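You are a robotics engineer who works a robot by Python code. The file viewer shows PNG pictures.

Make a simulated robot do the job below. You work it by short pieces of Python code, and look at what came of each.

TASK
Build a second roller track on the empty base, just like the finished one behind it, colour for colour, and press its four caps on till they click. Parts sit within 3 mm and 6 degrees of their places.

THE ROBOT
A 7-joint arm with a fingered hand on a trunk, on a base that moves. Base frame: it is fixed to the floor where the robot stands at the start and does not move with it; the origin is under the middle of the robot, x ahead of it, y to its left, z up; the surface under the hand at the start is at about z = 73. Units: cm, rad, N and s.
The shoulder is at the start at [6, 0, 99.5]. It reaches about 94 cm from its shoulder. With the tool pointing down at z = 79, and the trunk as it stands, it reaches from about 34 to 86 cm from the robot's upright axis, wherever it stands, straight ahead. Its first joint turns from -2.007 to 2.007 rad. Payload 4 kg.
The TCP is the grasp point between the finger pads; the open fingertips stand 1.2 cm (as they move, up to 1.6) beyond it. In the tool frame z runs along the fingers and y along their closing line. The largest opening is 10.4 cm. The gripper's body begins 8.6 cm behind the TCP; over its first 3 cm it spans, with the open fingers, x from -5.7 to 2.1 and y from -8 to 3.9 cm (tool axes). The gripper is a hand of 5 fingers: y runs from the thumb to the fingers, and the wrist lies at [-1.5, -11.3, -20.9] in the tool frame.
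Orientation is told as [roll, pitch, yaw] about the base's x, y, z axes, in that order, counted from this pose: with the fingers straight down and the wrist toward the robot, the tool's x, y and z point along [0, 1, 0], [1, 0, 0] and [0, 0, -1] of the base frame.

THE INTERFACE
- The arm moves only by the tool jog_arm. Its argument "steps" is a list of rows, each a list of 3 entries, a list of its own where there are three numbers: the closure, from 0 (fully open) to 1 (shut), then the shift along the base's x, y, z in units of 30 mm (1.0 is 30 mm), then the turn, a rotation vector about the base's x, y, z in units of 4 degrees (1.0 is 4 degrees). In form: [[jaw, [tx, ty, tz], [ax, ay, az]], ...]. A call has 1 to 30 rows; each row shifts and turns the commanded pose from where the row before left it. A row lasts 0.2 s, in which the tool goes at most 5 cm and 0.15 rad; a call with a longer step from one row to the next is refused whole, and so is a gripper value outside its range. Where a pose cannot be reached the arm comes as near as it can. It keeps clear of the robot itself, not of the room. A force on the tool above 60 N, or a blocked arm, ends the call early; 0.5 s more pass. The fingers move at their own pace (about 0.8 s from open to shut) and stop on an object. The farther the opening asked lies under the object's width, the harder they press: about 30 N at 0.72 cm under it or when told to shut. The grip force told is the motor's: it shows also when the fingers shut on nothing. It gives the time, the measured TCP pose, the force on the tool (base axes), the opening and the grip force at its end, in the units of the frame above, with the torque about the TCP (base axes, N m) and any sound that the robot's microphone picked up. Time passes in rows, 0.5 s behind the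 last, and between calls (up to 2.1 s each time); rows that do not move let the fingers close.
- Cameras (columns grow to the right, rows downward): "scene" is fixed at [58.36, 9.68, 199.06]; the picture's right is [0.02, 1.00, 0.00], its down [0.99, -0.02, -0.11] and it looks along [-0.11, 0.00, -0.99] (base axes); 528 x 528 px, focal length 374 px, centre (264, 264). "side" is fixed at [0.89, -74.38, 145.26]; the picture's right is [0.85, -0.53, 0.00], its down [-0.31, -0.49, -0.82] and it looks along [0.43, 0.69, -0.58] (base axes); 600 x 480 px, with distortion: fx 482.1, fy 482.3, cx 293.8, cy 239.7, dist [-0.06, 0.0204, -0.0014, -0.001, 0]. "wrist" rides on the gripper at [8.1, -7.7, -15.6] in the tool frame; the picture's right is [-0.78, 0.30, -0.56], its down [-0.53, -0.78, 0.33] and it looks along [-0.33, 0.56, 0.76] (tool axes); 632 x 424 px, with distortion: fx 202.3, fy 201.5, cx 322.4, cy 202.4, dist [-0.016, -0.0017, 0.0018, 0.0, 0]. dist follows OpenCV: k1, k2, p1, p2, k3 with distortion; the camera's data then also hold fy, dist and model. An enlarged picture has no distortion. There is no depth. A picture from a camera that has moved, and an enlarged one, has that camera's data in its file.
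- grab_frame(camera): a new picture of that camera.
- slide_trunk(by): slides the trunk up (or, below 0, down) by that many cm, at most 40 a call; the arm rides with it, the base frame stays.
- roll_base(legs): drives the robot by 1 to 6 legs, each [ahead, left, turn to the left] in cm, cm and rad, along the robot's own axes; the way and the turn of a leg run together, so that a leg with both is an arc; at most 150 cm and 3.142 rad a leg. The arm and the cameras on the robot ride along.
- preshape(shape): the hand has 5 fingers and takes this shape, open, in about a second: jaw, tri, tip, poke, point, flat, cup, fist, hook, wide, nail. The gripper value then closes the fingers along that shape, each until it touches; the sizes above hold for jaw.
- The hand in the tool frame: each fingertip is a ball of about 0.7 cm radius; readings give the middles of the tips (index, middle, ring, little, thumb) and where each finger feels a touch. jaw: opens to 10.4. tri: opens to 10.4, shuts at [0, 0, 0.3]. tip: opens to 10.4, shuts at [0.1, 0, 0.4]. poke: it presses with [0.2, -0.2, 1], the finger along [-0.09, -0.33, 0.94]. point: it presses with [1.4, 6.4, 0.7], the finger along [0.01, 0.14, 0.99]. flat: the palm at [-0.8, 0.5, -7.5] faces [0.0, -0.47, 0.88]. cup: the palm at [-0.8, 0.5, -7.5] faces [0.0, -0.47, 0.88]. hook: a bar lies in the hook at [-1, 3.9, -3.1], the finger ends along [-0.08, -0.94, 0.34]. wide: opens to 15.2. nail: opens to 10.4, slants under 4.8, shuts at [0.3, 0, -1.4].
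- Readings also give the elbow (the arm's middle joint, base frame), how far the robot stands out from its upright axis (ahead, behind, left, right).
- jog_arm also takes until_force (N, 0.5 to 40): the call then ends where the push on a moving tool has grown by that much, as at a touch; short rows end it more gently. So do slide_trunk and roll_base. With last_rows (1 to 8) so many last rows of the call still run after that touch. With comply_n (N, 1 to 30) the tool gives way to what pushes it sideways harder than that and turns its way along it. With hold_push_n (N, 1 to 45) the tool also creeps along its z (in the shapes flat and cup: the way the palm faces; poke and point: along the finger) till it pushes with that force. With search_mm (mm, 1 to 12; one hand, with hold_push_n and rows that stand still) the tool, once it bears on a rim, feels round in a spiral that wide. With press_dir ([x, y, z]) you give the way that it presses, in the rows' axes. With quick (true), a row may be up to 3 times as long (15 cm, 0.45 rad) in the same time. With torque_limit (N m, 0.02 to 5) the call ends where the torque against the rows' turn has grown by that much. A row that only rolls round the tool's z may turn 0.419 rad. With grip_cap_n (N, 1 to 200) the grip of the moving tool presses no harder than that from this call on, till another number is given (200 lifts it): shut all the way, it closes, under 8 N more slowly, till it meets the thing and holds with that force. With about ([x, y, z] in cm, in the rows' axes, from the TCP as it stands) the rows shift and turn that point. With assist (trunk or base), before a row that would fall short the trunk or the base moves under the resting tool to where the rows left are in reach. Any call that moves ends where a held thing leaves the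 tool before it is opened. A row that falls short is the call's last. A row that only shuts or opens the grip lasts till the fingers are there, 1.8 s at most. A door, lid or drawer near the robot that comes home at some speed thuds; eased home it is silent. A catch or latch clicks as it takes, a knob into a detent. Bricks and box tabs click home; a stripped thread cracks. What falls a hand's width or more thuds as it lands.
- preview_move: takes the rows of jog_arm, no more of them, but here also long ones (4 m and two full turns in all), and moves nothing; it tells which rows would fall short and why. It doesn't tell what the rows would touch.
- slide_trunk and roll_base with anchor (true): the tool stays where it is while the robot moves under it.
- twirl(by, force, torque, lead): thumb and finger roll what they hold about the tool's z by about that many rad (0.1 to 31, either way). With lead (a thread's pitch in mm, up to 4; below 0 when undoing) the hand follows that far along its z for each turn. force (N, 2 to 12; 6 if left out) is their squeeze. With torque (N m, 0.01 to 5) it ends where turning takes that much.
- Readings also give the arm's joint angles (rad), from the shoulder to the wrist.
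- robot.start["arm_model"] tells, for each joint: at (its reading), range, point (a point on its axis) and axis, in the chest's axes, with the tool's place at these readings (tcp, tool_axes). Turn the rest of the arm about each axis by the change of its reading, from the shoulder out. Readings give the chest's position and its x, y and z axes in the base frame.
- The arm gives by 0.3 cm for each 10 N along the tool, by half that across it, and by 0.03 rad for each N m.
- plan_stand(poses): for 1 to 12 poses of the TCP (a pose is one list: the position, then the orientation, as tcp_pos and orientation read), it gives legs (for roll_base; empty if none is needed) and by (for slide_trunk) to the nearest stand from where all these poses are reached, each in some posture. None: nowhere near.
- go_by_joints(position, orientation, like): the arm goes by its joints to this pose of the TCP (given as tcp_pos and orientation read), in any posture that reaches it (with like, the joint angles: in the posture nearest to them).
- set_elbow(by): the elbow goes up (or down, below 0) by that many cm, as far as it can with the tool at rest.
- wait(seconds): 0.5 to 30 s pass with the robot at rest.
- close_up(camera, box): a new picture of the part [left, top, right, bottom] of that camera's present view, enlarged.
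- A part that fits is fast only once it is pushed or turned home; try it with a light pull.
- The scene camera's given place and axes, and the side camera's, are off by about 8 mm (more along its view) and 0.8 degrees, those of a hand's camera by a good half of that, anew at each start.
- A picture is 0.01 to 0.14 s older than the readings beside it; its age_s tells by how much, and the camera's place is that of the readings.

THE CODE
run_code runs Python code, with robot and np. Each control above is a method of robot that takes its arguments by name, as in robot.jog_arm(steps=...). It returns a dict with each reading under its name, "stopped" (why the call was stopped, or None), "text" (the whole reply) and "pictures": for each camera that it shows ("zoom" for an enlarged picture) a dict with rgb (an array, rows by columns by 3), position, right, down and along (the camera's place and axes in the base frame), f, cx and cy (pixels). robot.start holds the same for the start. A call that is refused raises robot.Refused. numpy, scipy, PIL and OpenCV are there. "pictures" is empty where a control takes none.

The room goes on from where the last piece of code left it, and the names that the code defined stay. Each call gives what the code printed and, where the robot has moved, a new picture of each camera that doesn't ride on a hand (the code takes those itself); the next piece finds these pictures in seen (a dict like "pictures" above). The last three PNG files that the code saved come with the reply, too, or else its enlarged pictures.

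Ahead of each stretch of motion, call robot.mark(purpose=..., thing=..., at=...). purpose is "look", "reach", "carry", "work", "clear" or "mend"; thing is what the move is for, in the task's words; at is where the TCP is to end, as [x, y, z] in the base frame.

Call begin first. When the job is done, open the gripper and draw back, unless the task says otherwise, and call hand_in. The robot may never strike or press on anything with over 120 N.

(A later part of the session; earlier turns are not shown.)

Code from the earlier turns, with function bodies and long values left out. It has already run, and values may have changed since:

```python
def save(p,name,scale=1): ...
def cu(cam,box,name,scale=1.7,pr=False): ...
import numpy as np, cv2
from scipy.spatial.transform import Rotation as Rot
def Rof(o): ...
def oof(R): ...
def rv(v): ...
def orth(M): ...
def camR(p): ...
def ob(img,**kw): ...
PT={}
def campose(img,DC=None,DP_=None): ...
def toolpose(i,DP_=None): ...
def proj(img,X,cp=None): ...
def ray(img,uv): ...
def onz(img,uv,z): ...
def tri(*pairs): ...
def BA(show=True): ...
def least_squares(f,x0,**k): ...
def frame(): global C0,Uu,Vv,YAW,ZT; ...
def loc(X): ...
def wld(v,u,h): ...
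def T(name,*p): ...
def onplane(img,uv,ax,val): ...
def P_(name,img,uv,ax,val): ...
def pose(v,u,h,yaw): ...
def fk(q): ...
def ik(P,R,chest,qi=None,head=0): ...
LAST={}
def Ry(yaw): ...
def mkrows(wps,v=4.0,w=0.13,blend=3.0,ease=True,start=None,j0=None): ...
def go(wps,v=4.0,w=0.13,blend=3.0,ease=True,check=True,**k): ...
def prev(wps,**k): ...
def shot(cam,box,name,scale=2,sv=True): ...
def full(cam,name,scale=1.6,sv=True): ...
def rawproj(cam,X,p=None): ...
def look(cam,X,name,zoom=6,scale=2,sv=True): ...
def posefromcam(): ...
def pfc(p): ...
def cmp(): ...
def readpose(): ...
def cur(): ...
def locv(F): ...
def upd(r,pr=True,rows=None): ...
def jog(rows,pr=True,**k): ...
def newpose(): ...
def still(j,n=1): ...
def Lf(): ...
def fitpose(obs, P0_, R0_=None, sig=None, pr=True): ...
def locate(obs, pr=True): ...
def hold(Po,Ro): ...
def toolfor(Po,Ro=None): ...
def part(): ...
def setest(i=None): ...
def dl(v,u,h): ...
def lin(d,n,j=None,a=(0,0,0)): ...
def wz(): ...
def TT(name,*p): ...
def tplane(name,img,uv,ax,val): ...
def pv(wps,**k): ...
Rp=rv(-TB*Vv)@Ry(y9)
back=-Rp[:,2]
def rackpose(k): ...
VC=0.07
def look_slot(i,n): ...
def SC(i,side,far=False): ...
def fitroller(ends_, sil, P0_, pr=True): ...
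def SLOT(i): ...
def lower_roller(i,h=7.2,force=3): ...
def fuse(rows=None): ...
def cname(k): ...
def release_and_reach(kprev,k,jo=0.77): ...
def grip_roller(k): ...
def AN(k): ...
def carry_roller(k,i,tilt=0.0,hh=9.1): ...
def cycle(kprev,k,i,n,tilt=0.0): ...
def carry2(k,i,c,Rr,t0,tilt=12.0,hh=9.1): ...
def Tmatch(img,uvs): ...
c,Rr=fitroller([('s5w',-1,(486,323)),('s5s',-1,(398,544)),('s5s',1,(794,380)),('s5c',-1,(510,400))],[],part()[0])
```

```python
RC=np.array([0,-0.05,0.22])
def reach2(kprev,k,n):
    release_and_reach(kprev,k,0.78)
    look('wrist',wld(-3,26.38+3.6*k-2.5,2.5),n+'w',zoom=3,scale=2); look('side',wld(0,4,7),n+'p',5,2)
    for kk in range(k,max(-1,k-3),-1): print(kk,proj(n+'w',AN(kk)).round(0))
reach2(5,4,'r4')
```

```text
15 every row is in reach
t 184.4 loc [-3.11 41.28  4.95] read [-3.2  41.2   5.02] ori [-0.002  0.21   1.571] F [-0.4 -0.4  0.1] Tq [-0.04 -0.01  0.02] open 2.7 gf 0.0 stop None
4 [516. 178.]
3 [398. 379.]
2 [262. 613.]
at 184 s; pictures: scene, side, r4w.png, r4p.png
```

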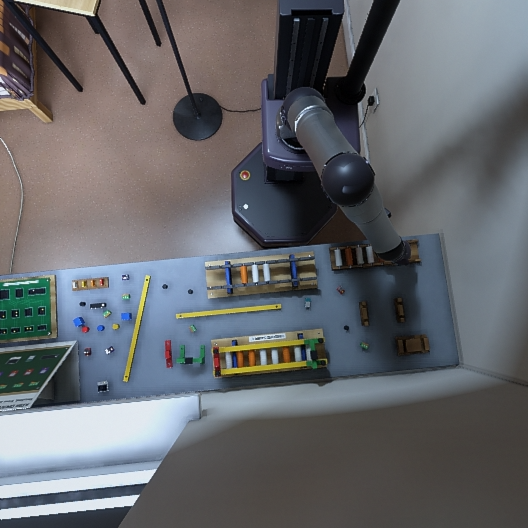

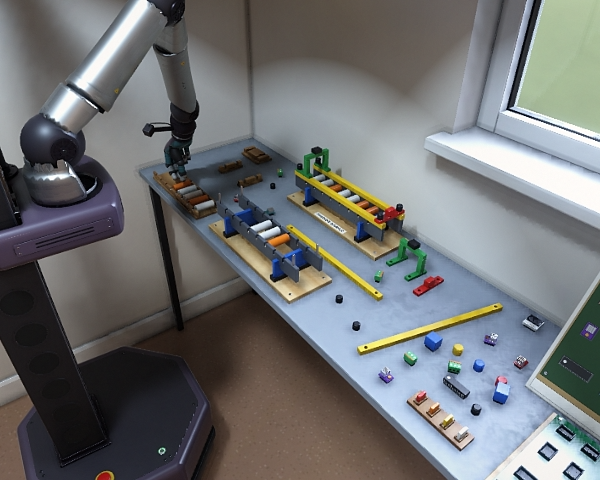

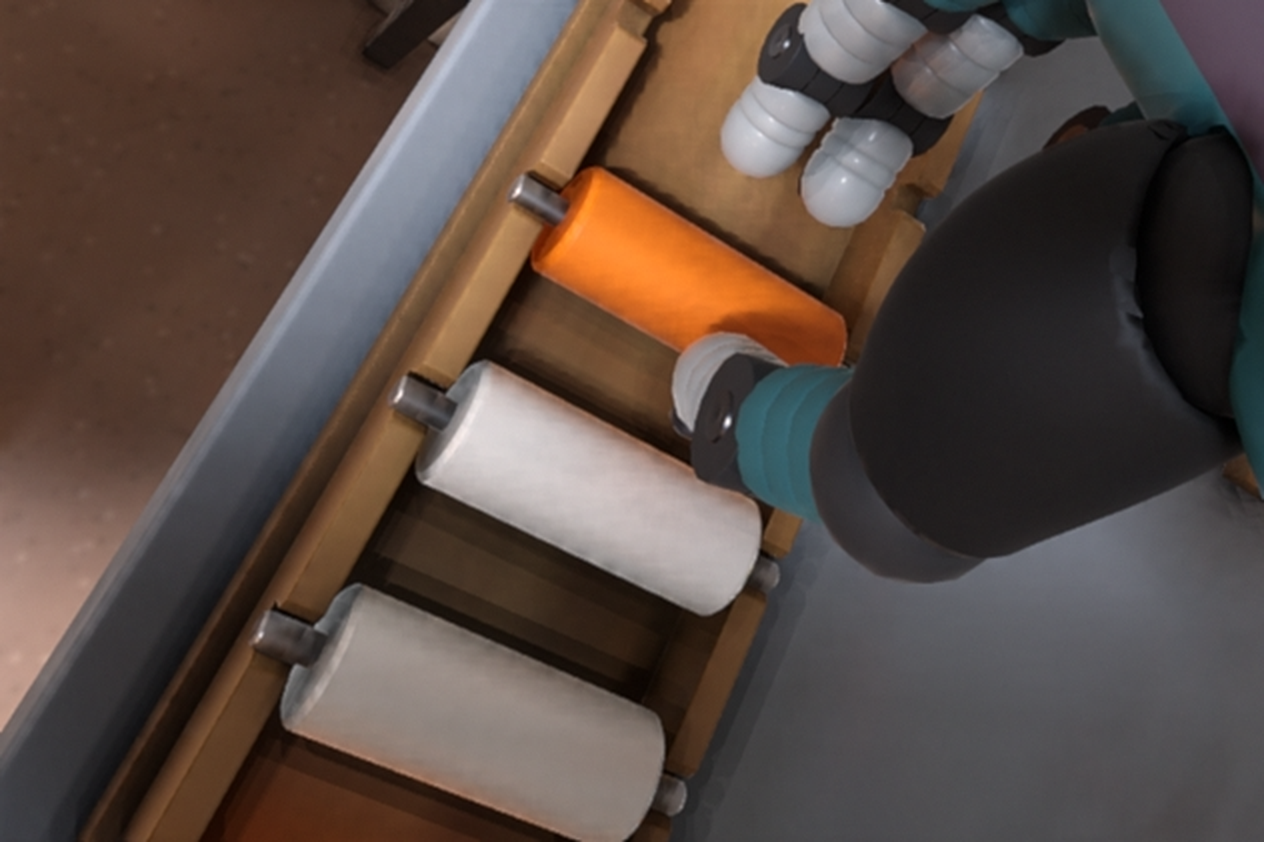

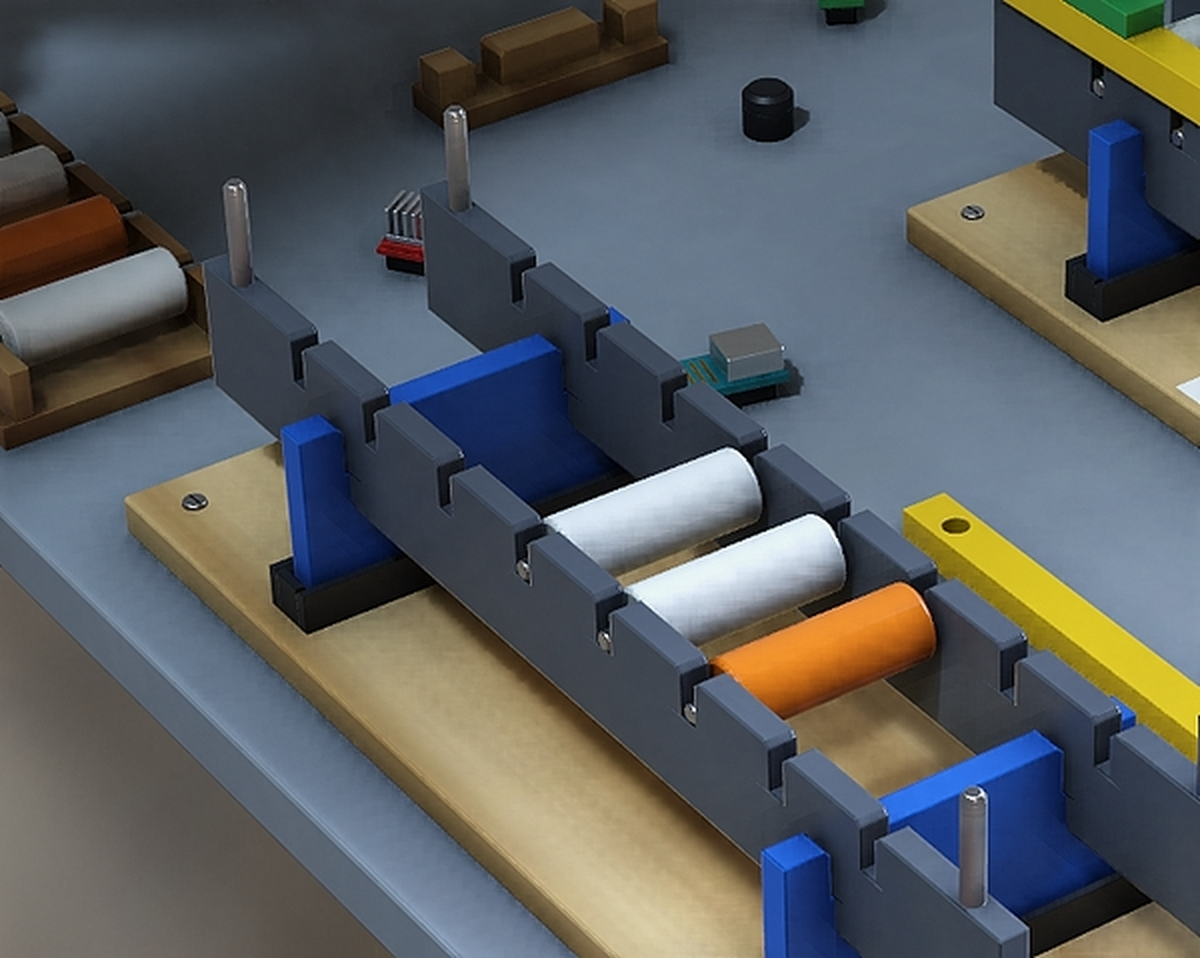

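```python
def onv(img,uv,v0):
    t,e=ray(img,uv); s=(v0-loc(t)[0])/locv(e)[0]; return loc(t+s*e).round(2)
print('support top',onv('r4p',(546,335),2.9),onv('r4p',(560,350),2.9),onv('r4p',(1034,731),2.9),onv('r4p',(1061,748),2.9))
locate([('r4w',AN(4),(518,189)),('r4w',AN(3),(399,394)),('r4w',AN(2),(261,631))])
def grip2(k):
    g=wld(-3.0,26.38+3.6*k,2.07)-Rp@RC
    go([(g+back*1.7,Rp),(g,Rp)],v=0.5,blend=0.3,ease=False,until_force=5)
    jog(still(1.0,1),grip_cap_n=6); print(LAST['fingertips'])
    tz=np.mean([LAST['touch'][i][2] for i in (0,1,4)]); print('touch z',round(tz,2)); return tz
tz=grip2(4)
if tz<0.39:
    carry2(4,6,wld(-3.0,26.38+3.6*4,2.07),Lf(),12); look_slot(6,'s6'); look('scene',wld(0,SLOT(6),10),'s6c')
else: look('wrist',wld(-3,38.5,2.5),'a3',zoom=3,scale=2)
```

```text
support top [ 2.9  11.06  6.66] [ 2.9  10.39  6.53] [  2.9  -10.16   6.43] [  2.9  -11.2    6.56]
hand [-3.15 41.35  4.9 ] moved [-0.04  0.07 -0.05] [ 0.0001 -0.     -0.0001] res [-1.  1. -0. -1.  1. -1.]
t 186.3 loc [-2.95 40.91  2.29] read [-2.9  40.96  2.42] ori [-0.001  0.208  1.571] F [-0.7  0.7  3.4] Tq [ 0.07  0.01 -0.01] open 2.7 gf 0.1 stop None
    touch: [[0.47, 2.0, 1.08], [-1.19, 1.76, 1.18], -, -, -]
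t 187.3 loc [-2.92 40.94  2.29] read [-2.89 40.89  2.32] ori [-0.001  0.209  1.571] F [-0.1  0.5  1.5] Tq [-0.05  0.01  0.02] open 1.77 gf 6.3 stop None
    mean force: [-0.17, 0.71, 2.62] | touch: [[0.71, 1.06, 0.66], [-0.94, 0.81, 0.27], -, -, [-0.02, -1.07, 0.22]]
[[0.79, 1.37, 0.41], [-0.95, 1.43, 0.42], [-2.43, -0.72, -5.77], [-3.63, -0.84, -6.4], [0.02, -1.77, 0.36]]
touch z 0.38
in tool [ 0.08 -0.11  0.25]
15 every row is in reach
t 191.3 loc [0.1  5.61 9.27] read [0.05 5.54 9.34] ori [0.    0.209 1.573] F [-0.6 -0.8  0.1] Tq [0.01 0.01 0.02] open 1.69 gf 6.3 stop None
    touch: [[0.81, 0.85, 0.31], [-0.75, 0.77, 0.34], -, -, [0.01, -1.13, 0.4]]
[[0.79, 1.37, 0.41], [-0.84, 1.41, 0.43], [-2.43, -0.49, -6.42], [-3.71, -0.53, -7.17], [0.02, -1.77, 0.36]] [0.695, 0.791, 0.492, 1.82, 0.089, 0.763, -2.016]
at 191 s; pictures: scene, side, s6w.png, s6s.png, s6c.png
```

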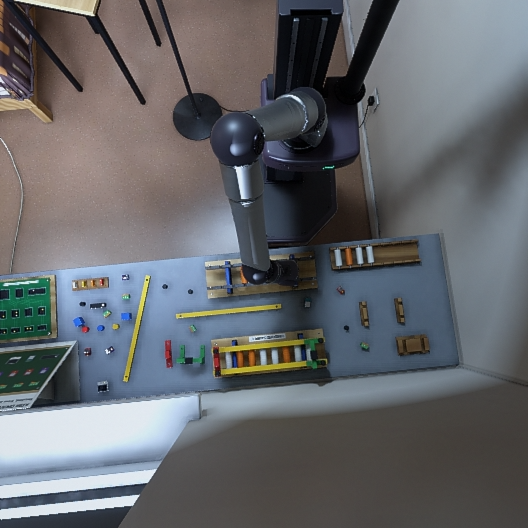

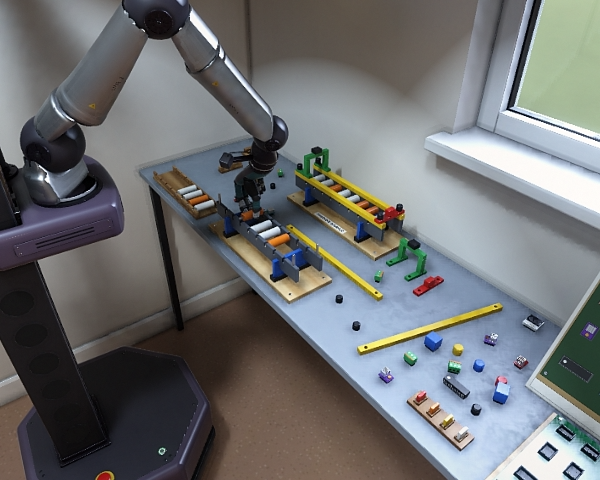

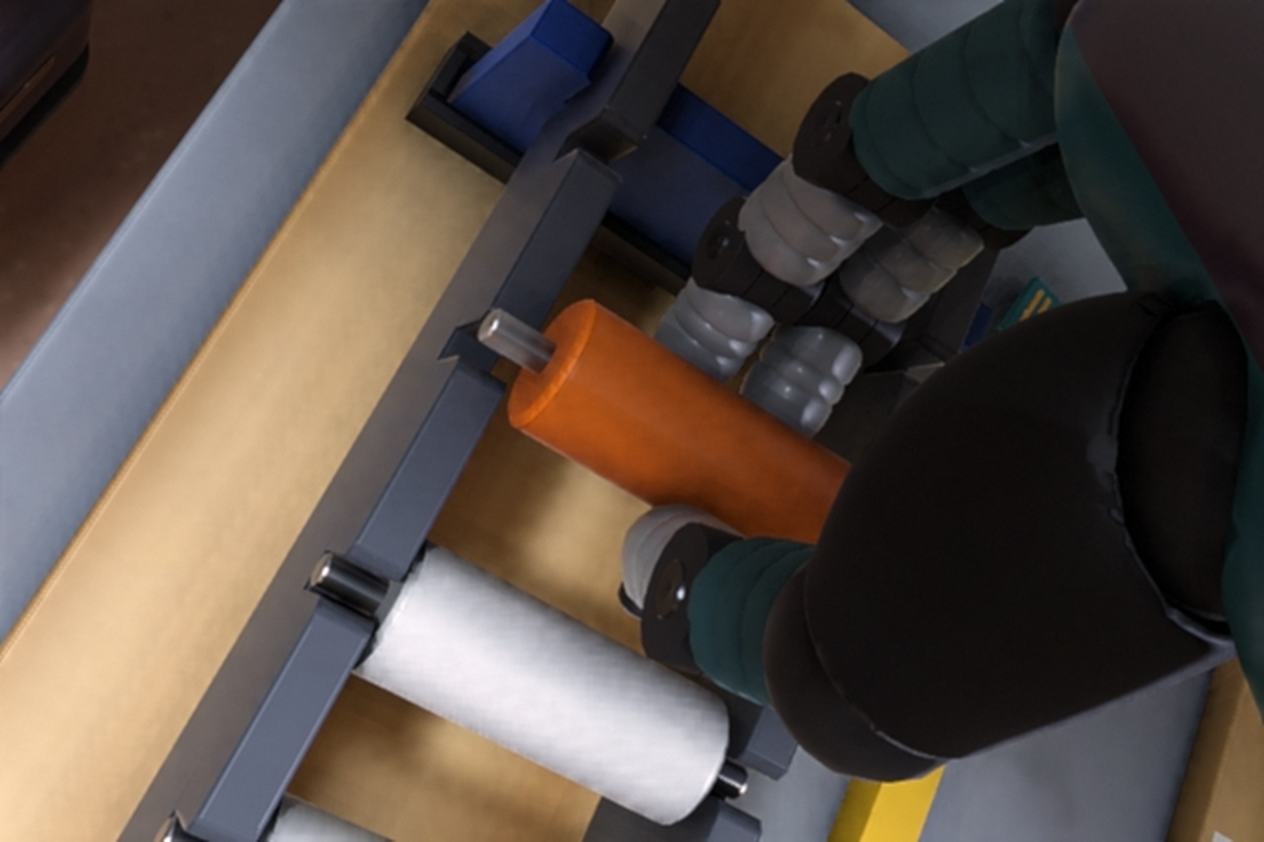

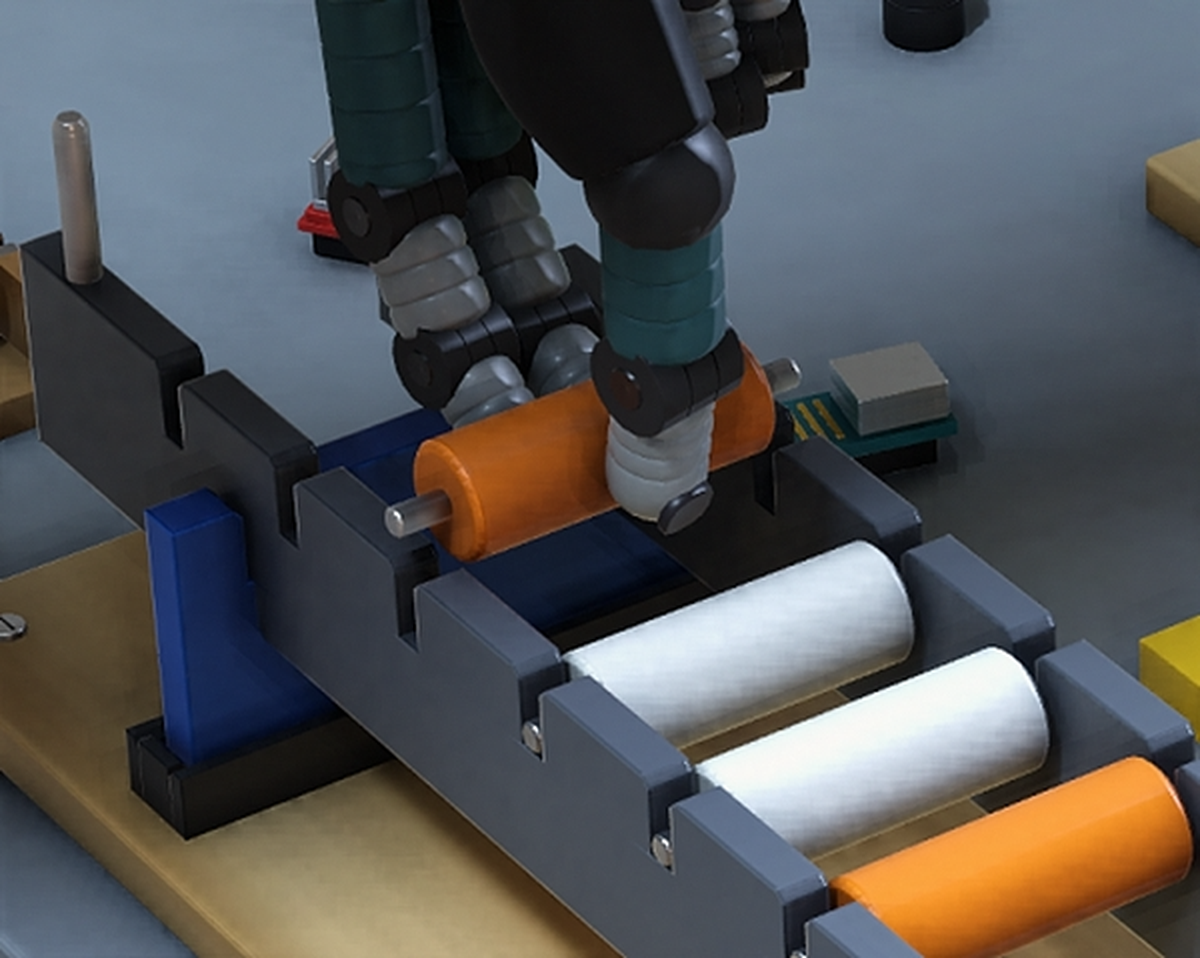

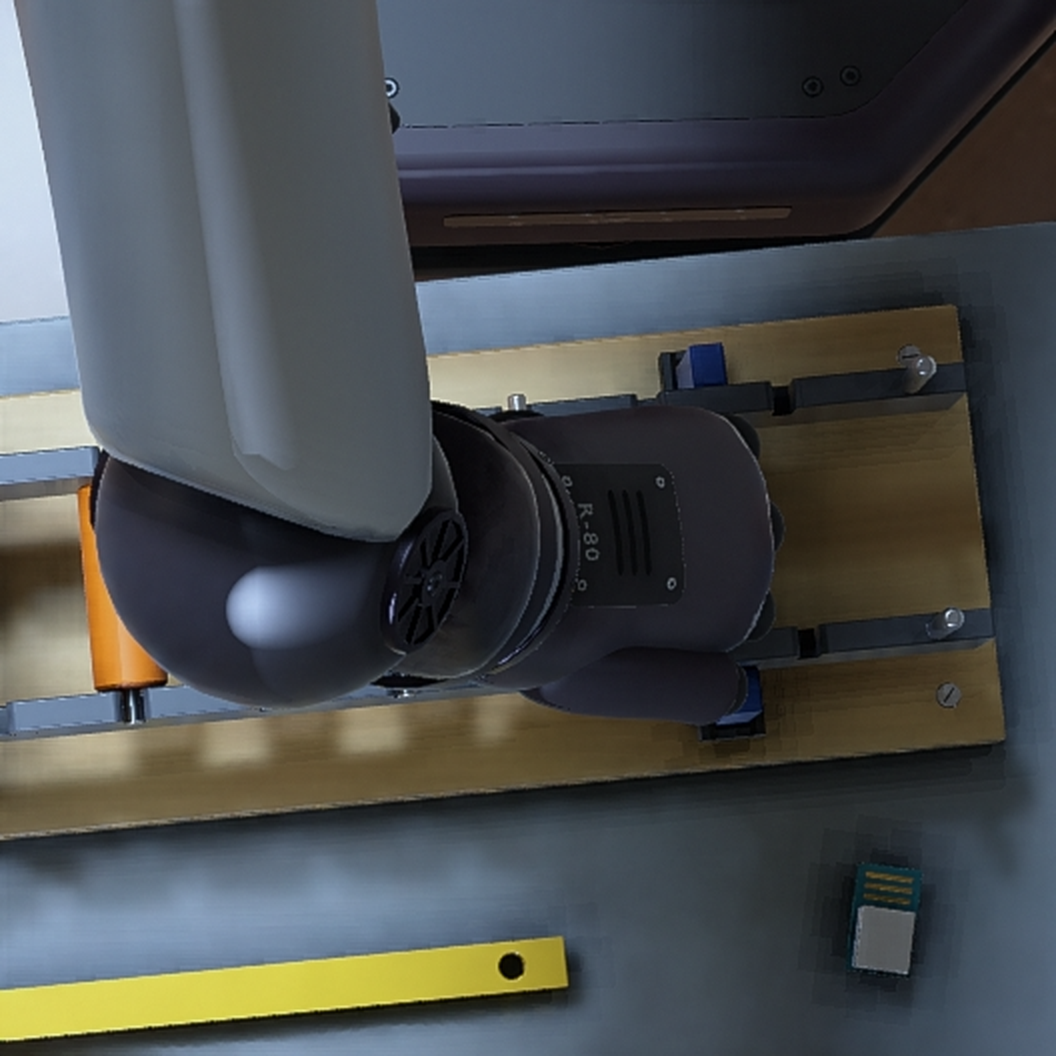

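```python
locate(Tmatch('s6c',[(567,482),(660,482),(581,585),(671,583)])+[('s6w',SC(6,-1),(440,360)),('s6w',SC(7,-1),(555,161)),('s6w',SC(5,-1),(304,589))])
c,Rr=fitroller([('s6w',-1,(489,325)),('s6s',-1,(394,521)),('s6s',1,(793,371)),('s6c',-1,(516,396))],[],part()[0])
hold(c,Rr)
print('slot corners',onv('s6s',(399,636),-3.64),onv('s6s',(416,647),-3.64),onv('s6s',(281,531),-3.64),onv('s6s',(298,547),-3.64),onv('s6s',(775,514),2.99))
```

```text
hand [0.07 5.58 9.16] moved [-0.03 -0.03 -0.11] [-0.0018  0.0001  0.0006] res [-2. -1. -1. -0. -1.  0. -1.  0. -2.  0. -1.  1.  0.  0.]
roller [-0.04  5.38  9.04] yaw,pitch [0.4 0.2] sd [0.03 0.06 0.06] [0.8 0.7] res [ 0.4 -0.3 -0.1  0.2  0.   0.  -0.8 -0.1]
in tool [ 0.12 -0.16  0.16]
slot corners [-3.64  5.61  6.77] [-3.64  5.09  6.84] [-3.64  9.17  6.84] [-3.64  8.65  6.81] [2.99 5.08 6.76]
at 191 s; pictures: none, as the robot has not moved
```

```python
print(SLOT(6))
lower_roller(6,h=7.25)
if LAST['stopped'] is None: reach2(4,3,'r3')
else: look_slot(6,'s6b')
```

```text
5.33
t 193.2 loc [0.19 5.55 7.41] read [0.23 5.46 7.53] ori [-0.002  0.211  1.564] F [ 0.2  0.2 -0.9] Tq [-0.   -0.01  0.  ] open 1.69 gf 5.8 stop None
    touch: [[0.76, 0.77, 0.27], [-0.82, 0.82, 0.39], -, -, [-0.04, -1.1, 0.32]]
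7 roller at [0.07 5.35 7.28]
14 every row is in reach
t 198.6 loc [-2.99 37.9   4.91] read [-2.97 37.86  4.99] ori [-0.001  0.208  1.571] F [ 0.2 -1.   0.1] Tq [-0.01  0.01 -0.01] open 2.6 gf 0.0 stop None
3 [514. 178.]
2 [396. 380.]
1 [259. 616.]
at 199 s; pictures: scene, side, r3w.png, r3p.png
```

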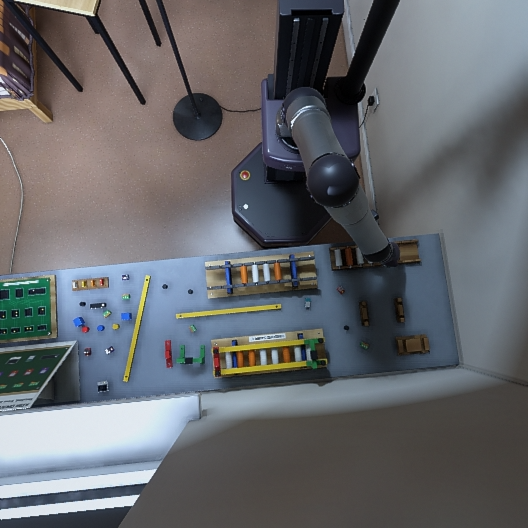

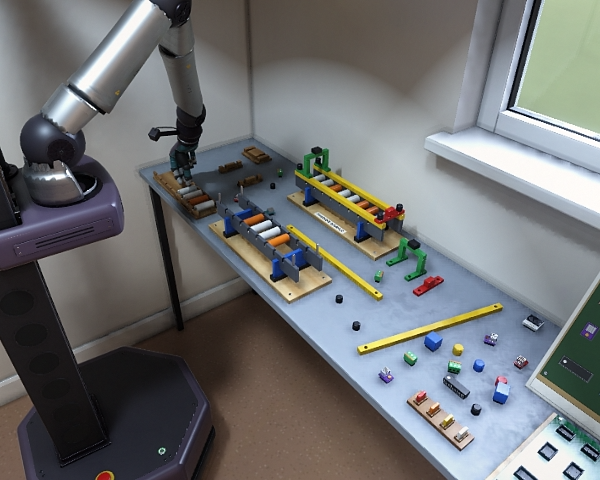

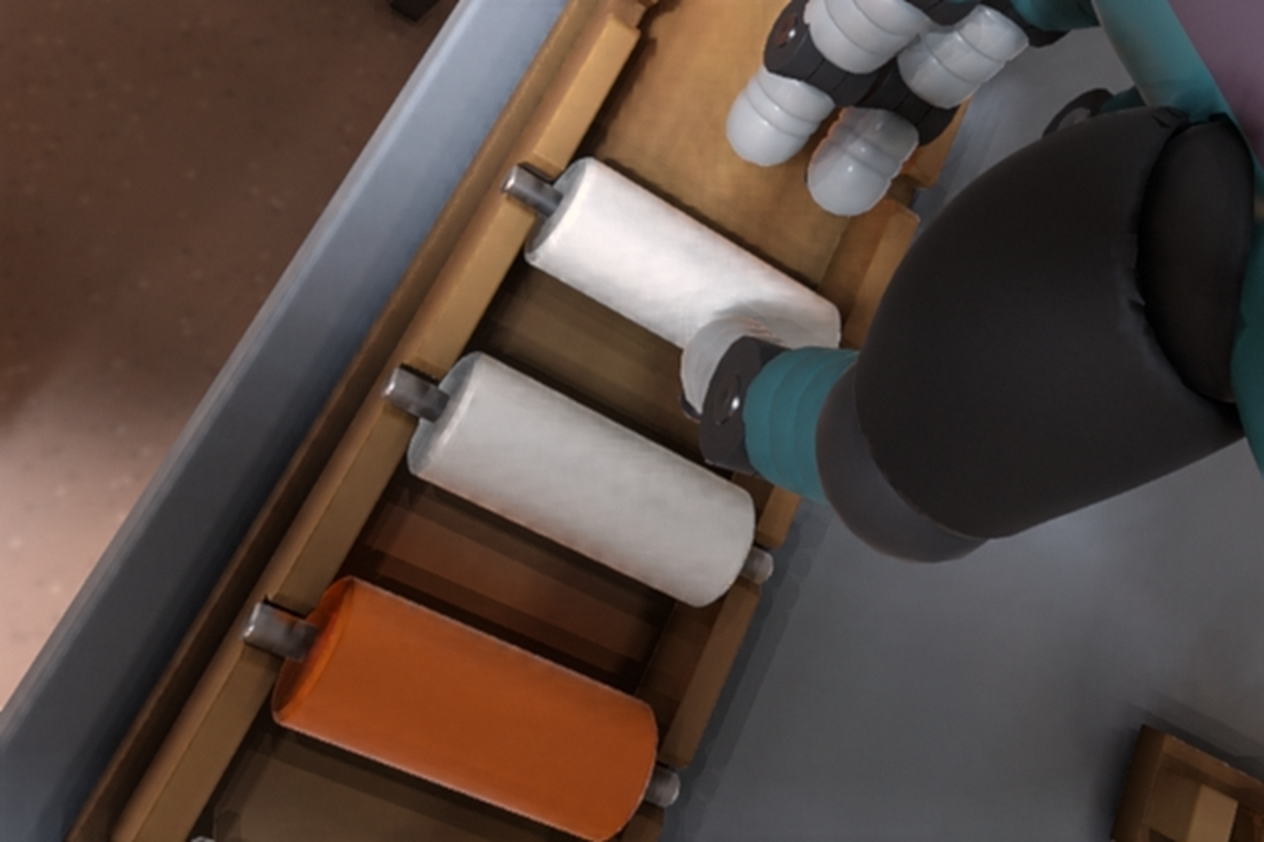

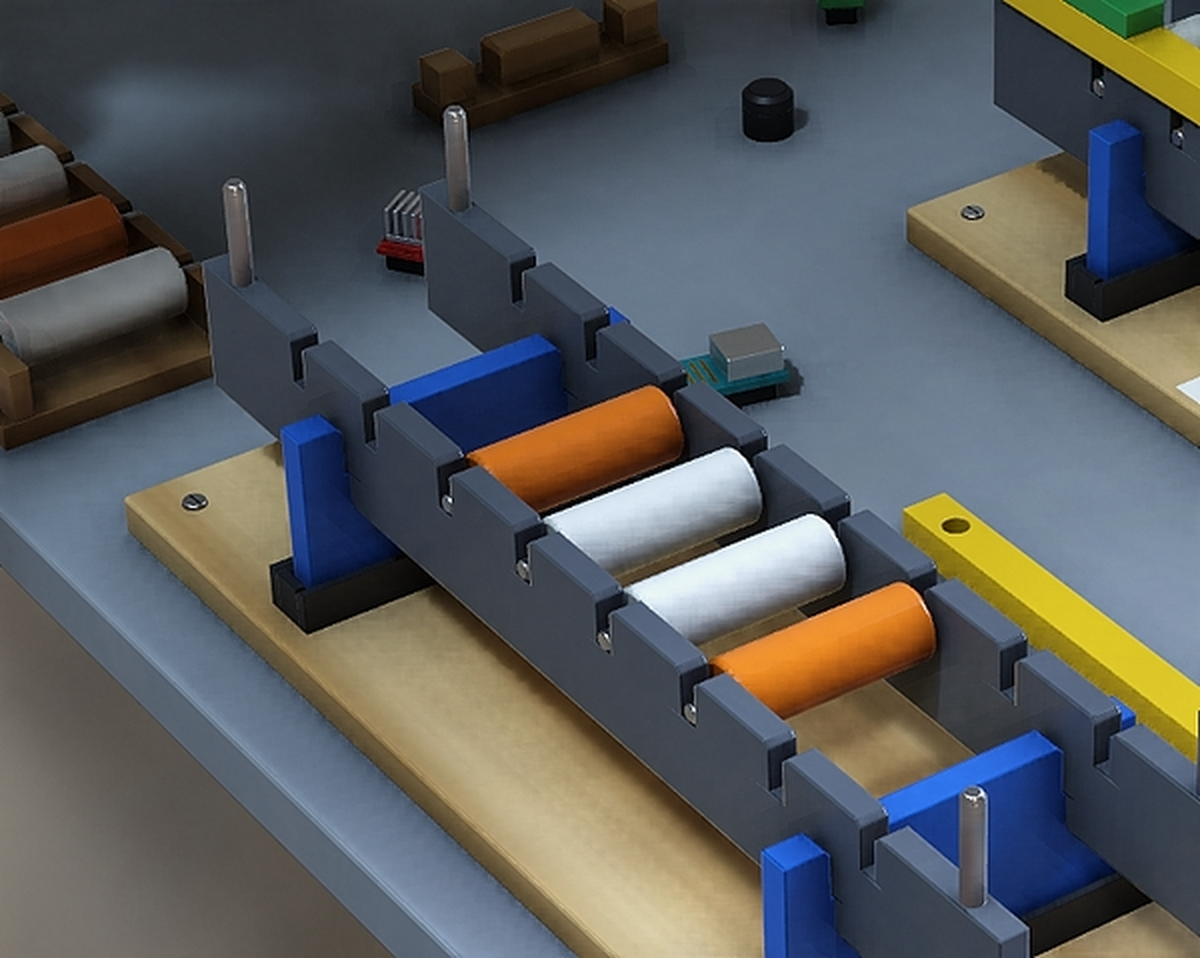

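```python
RC=np.array([0,-0.05,0.25])
locate([('r3w',AN(3),(510,180)),('r3w',AN(2),(392,386)),('r3w',AN(1),(253,623))])
tz=grip2(3)
if tz<0.42 or LAST['mean force'][2]>1.5:
    carry2(3,7,wld(-3.0,26.38+3.6*3,2.07),Lf(),12,tilt=0); look_slot(7,'s7'); look('scene',wld(0,SLOT(7),10),'s7c')
else: look('wrist',wld(-3,35,2.5),'a3',zoom=3,scale=2)
```

```text
hand [-2.98 37.92  4.89] moved [ 0.01  0.01 -0.02] [ 0.0001 -0.     -0.0002] res [ 0.  1. -0. -1.  0. -0.]
t 200.5 loc [-2.99 37.26  2.32] read [-2.94 37.15  2.48] ori [-0.     0.209  1.571] F [0.  1.9 1.8] Tq [-0.03  0.04 -0.02] open 2.49 gf 0.0 stop None
    touch: [[0.41, 2.1, 1.16], -, -, -, [0.29, -2.81, 0.55]]
t 201.9 loc [-2.97 37.27  2.32] read [-2.89 37.2   2.33] ori [-0.     0.209  1.571] F [ 0.1 -0.1  0.5] Tq [ 0.03  0.01 -0.04] open 1.59 gf 5.9 stop None
    mean force: [-0.18, 0.44, 0.77] | touch: [[0.82, 1.14, 0.44], [-0.83, 1.05, 0.27], -, -, [-0.04, -1.05, 0.24]]
[[0.88, 1.48, 0.39], [-0.77, 1.47, 0.36], [-2.5, -0.75, -6.0], [-3.56, -0.83, -6.64], [-0.01, -1.62, 0.29]]
touch z 0.32
in tool [ 0.03 -0.04  0.26]
13 every row is in reach
t 205.8 loc [-0.06  9.07  9.4 ] read [-0.08  8.96  9.48] ori [-0.     0.     1.571] F [-0.1  1.  -0.6] Tq [-0.01 -0.01 -0.01] open 1.57 gf 6.1 stop None
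    touch: [[0.86, 0.96, 0.42], [-0.9, 1.09, 0.25], -, -, [0.09, -0.99, 0.41]]
[[0.88, 1.48, 0.39], [-0.84, 1.44, 0.43], [-2.51, -0.39, -6.56], [-3.64, -0.52, -7.09], [-0.01, -1.62, 0.29]] [0.841, 0.901, 0.656, 1.805, 0.122, 0.829, -2.061]
at 206 s; pictures: scene, side, s7w.png, s7s.png, s7c.png
```

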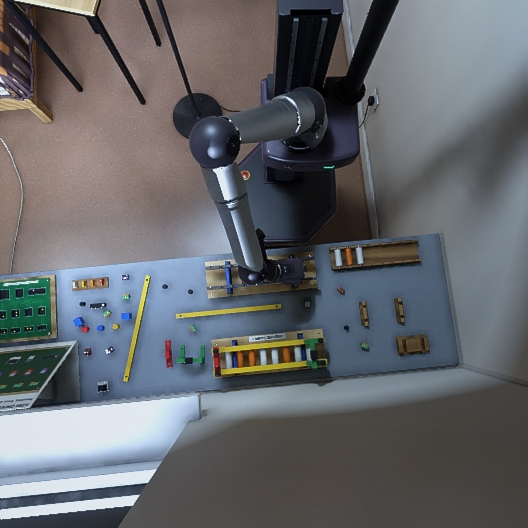

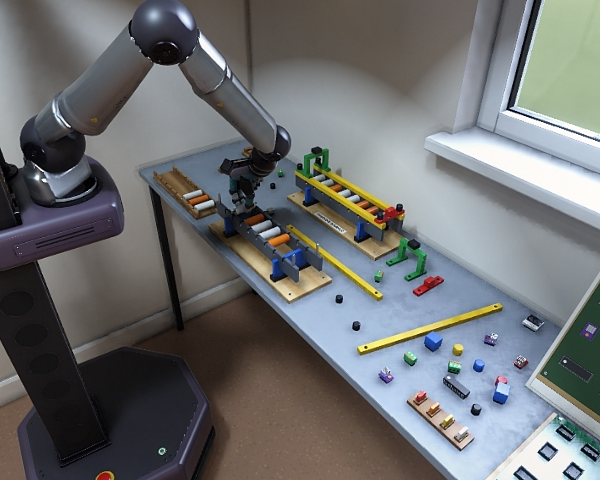

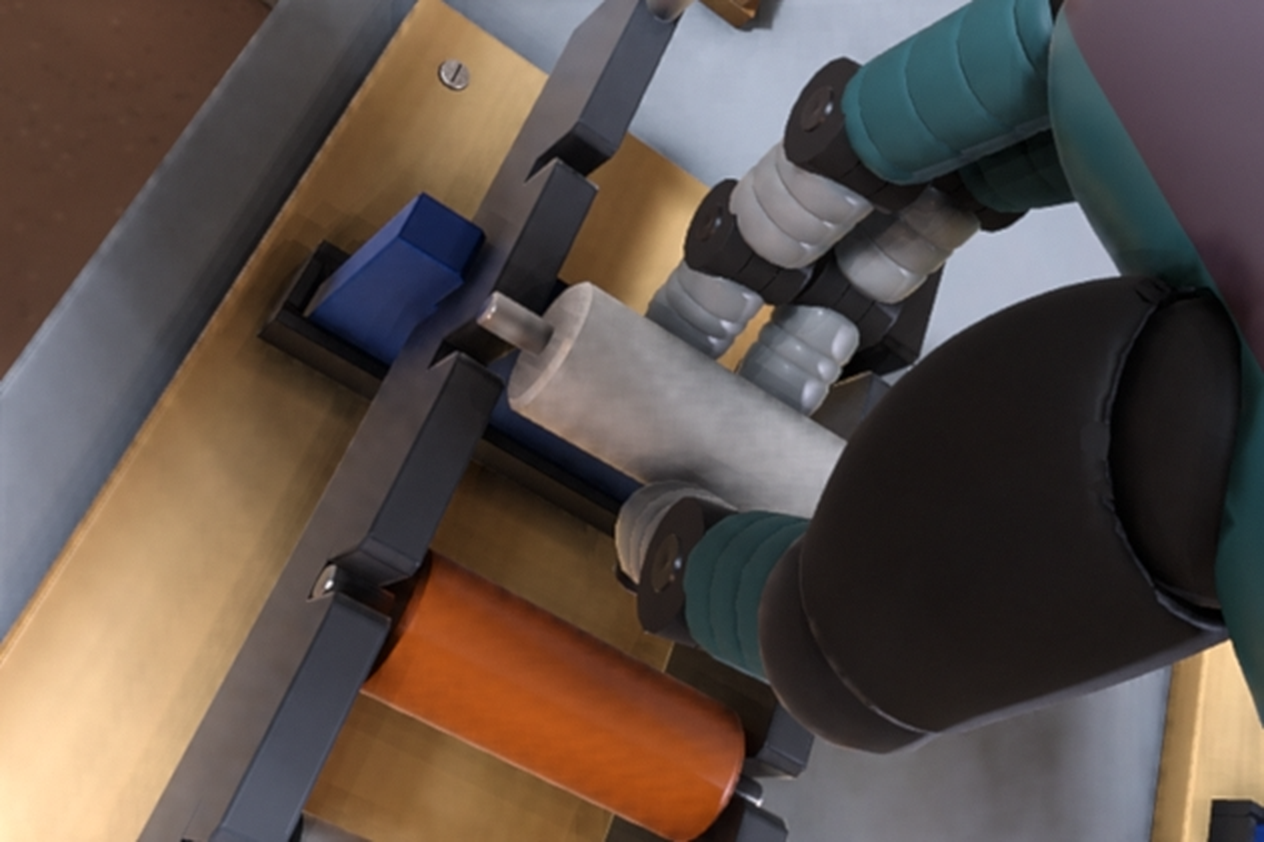

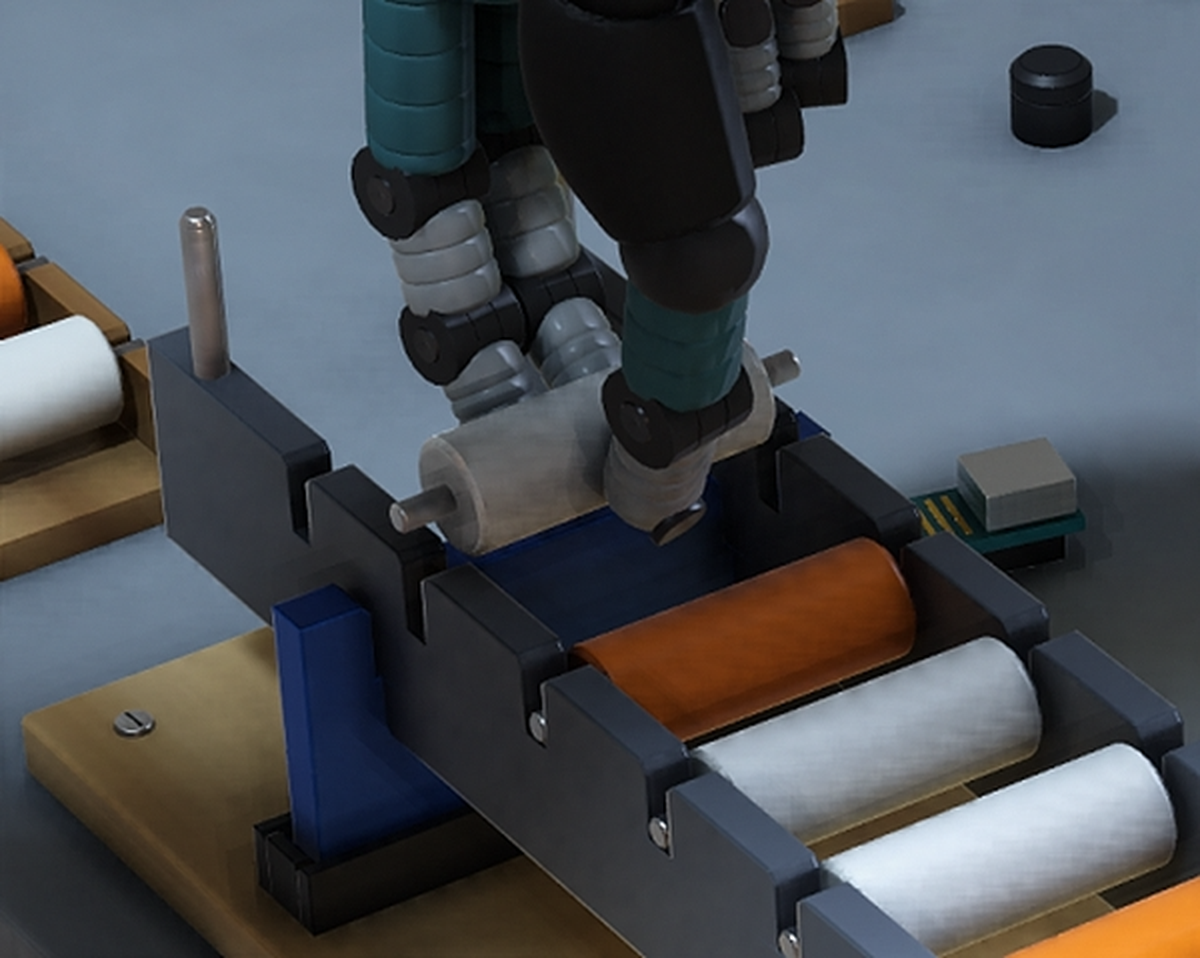

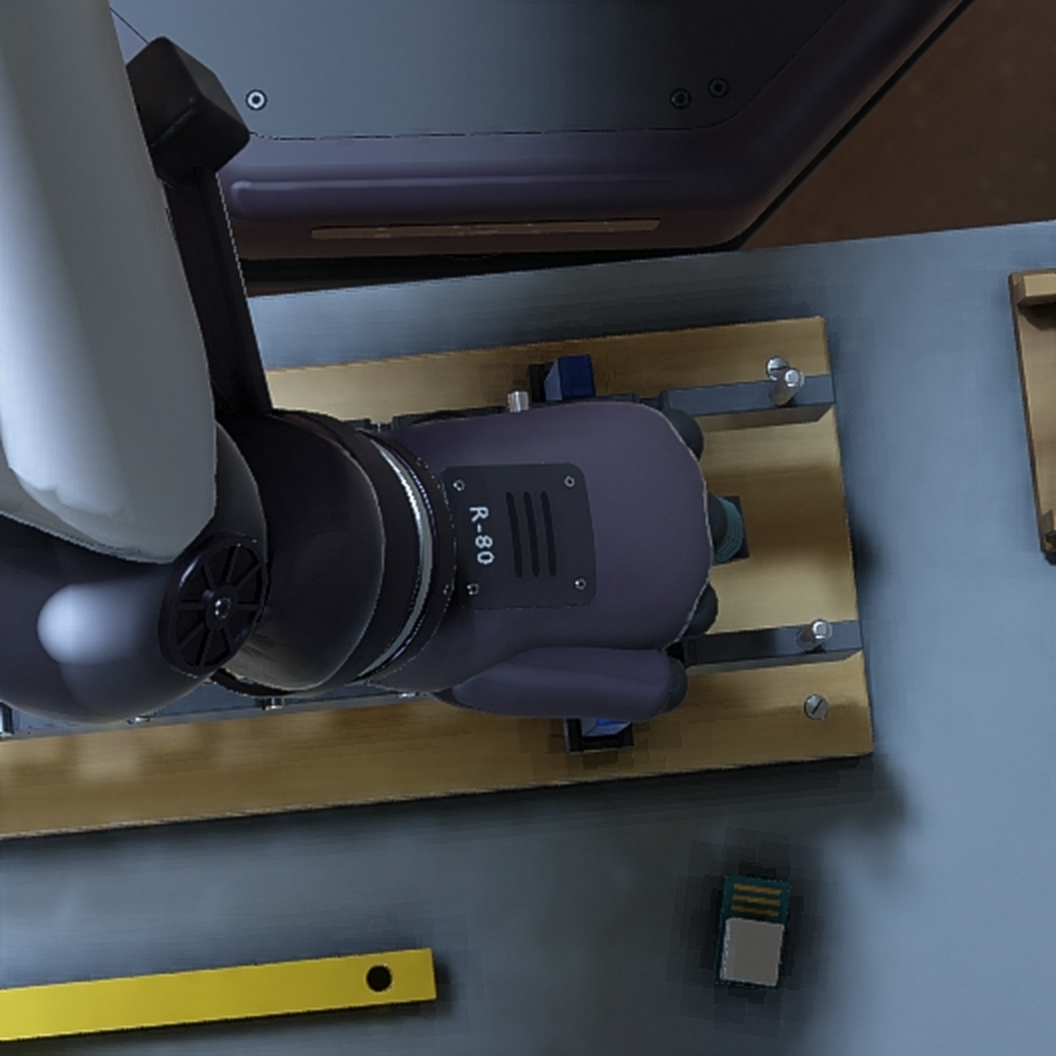

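```python
locate(Tmatch('s7c',[(459,485),(569,481),(473,589),(580,583)])+[('s7w',SC(7,-1),(428,369)),('s7w',SC(8,-1),(525,181)),('s7w',SC(6,-1),(305,600)),('s7w','b_nl',(453,74))])
c,Rr=fitroller([('s7w',-1,(487,308)),('s7s',-1,(398,517)),('s7s',1,(794,363)),('s7c',-1,(517,393))],[],part()[0])
hold(c,Rr)
assert np.linalg.norm(loc(c)[:2]-[VC,SLOT(7)])<0.4
lower_roller(7,h=7.62)
if LAST['stopped'] is None: reach2(3,2,'r2')
else: look_slot(7,'s7b')
```

```text
hand [-0.04  8.96  9.36] moved [ 0.02 -0.11 -0.04] [-0.0004 -0.0012  0.0002] res [-1.  0. -0.  1. -0.  0. -0.  1. -2.  1. -1.  2.  1.  1.  2. -1.]
roller [-0.11  8.95  9.13] yaw,pitch [ 0.3 -1.3] sd [0.03 0.07 0.06] [0.8 0.8] res [ 0.2 -0.3  0.2  0.2 -0.   0.  -0.3 -0.2]
in tool [ 0.06 -0.01  0.23]
t 207.8 loc [0.17 8.96 7.86] read [0.31 8.84 7.97] ori [ 0.023 -0.002  1.566] F [ 0.3 -0.   1. ] Tq [ 0.04 -0.    0.  ] open 1.48 gf 5.4 stop None
    touch: [[0.89, 0.93, 0.29], [-1.07, 1.05, 0.55], -, -, [0.02, -0.95, 0.36]]
7 roller at [0.11 8.95 7.63]
12 every row is in reach
t 213.4 loc [-2.93 34.13  4.76] read [-2.93 34.05  4.73] ori [0.004 0.209 1.568] F [ 0.1 -1.1  0.3] Tq [-0.01  0.01 -0.01] open 2.37 gf 0.0 stop None
2 [515. 177.]
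1 [398. 379.]
0 [262. 615.]
at 213 s; pictures: scene, side, r2w.png, r2p.png
```

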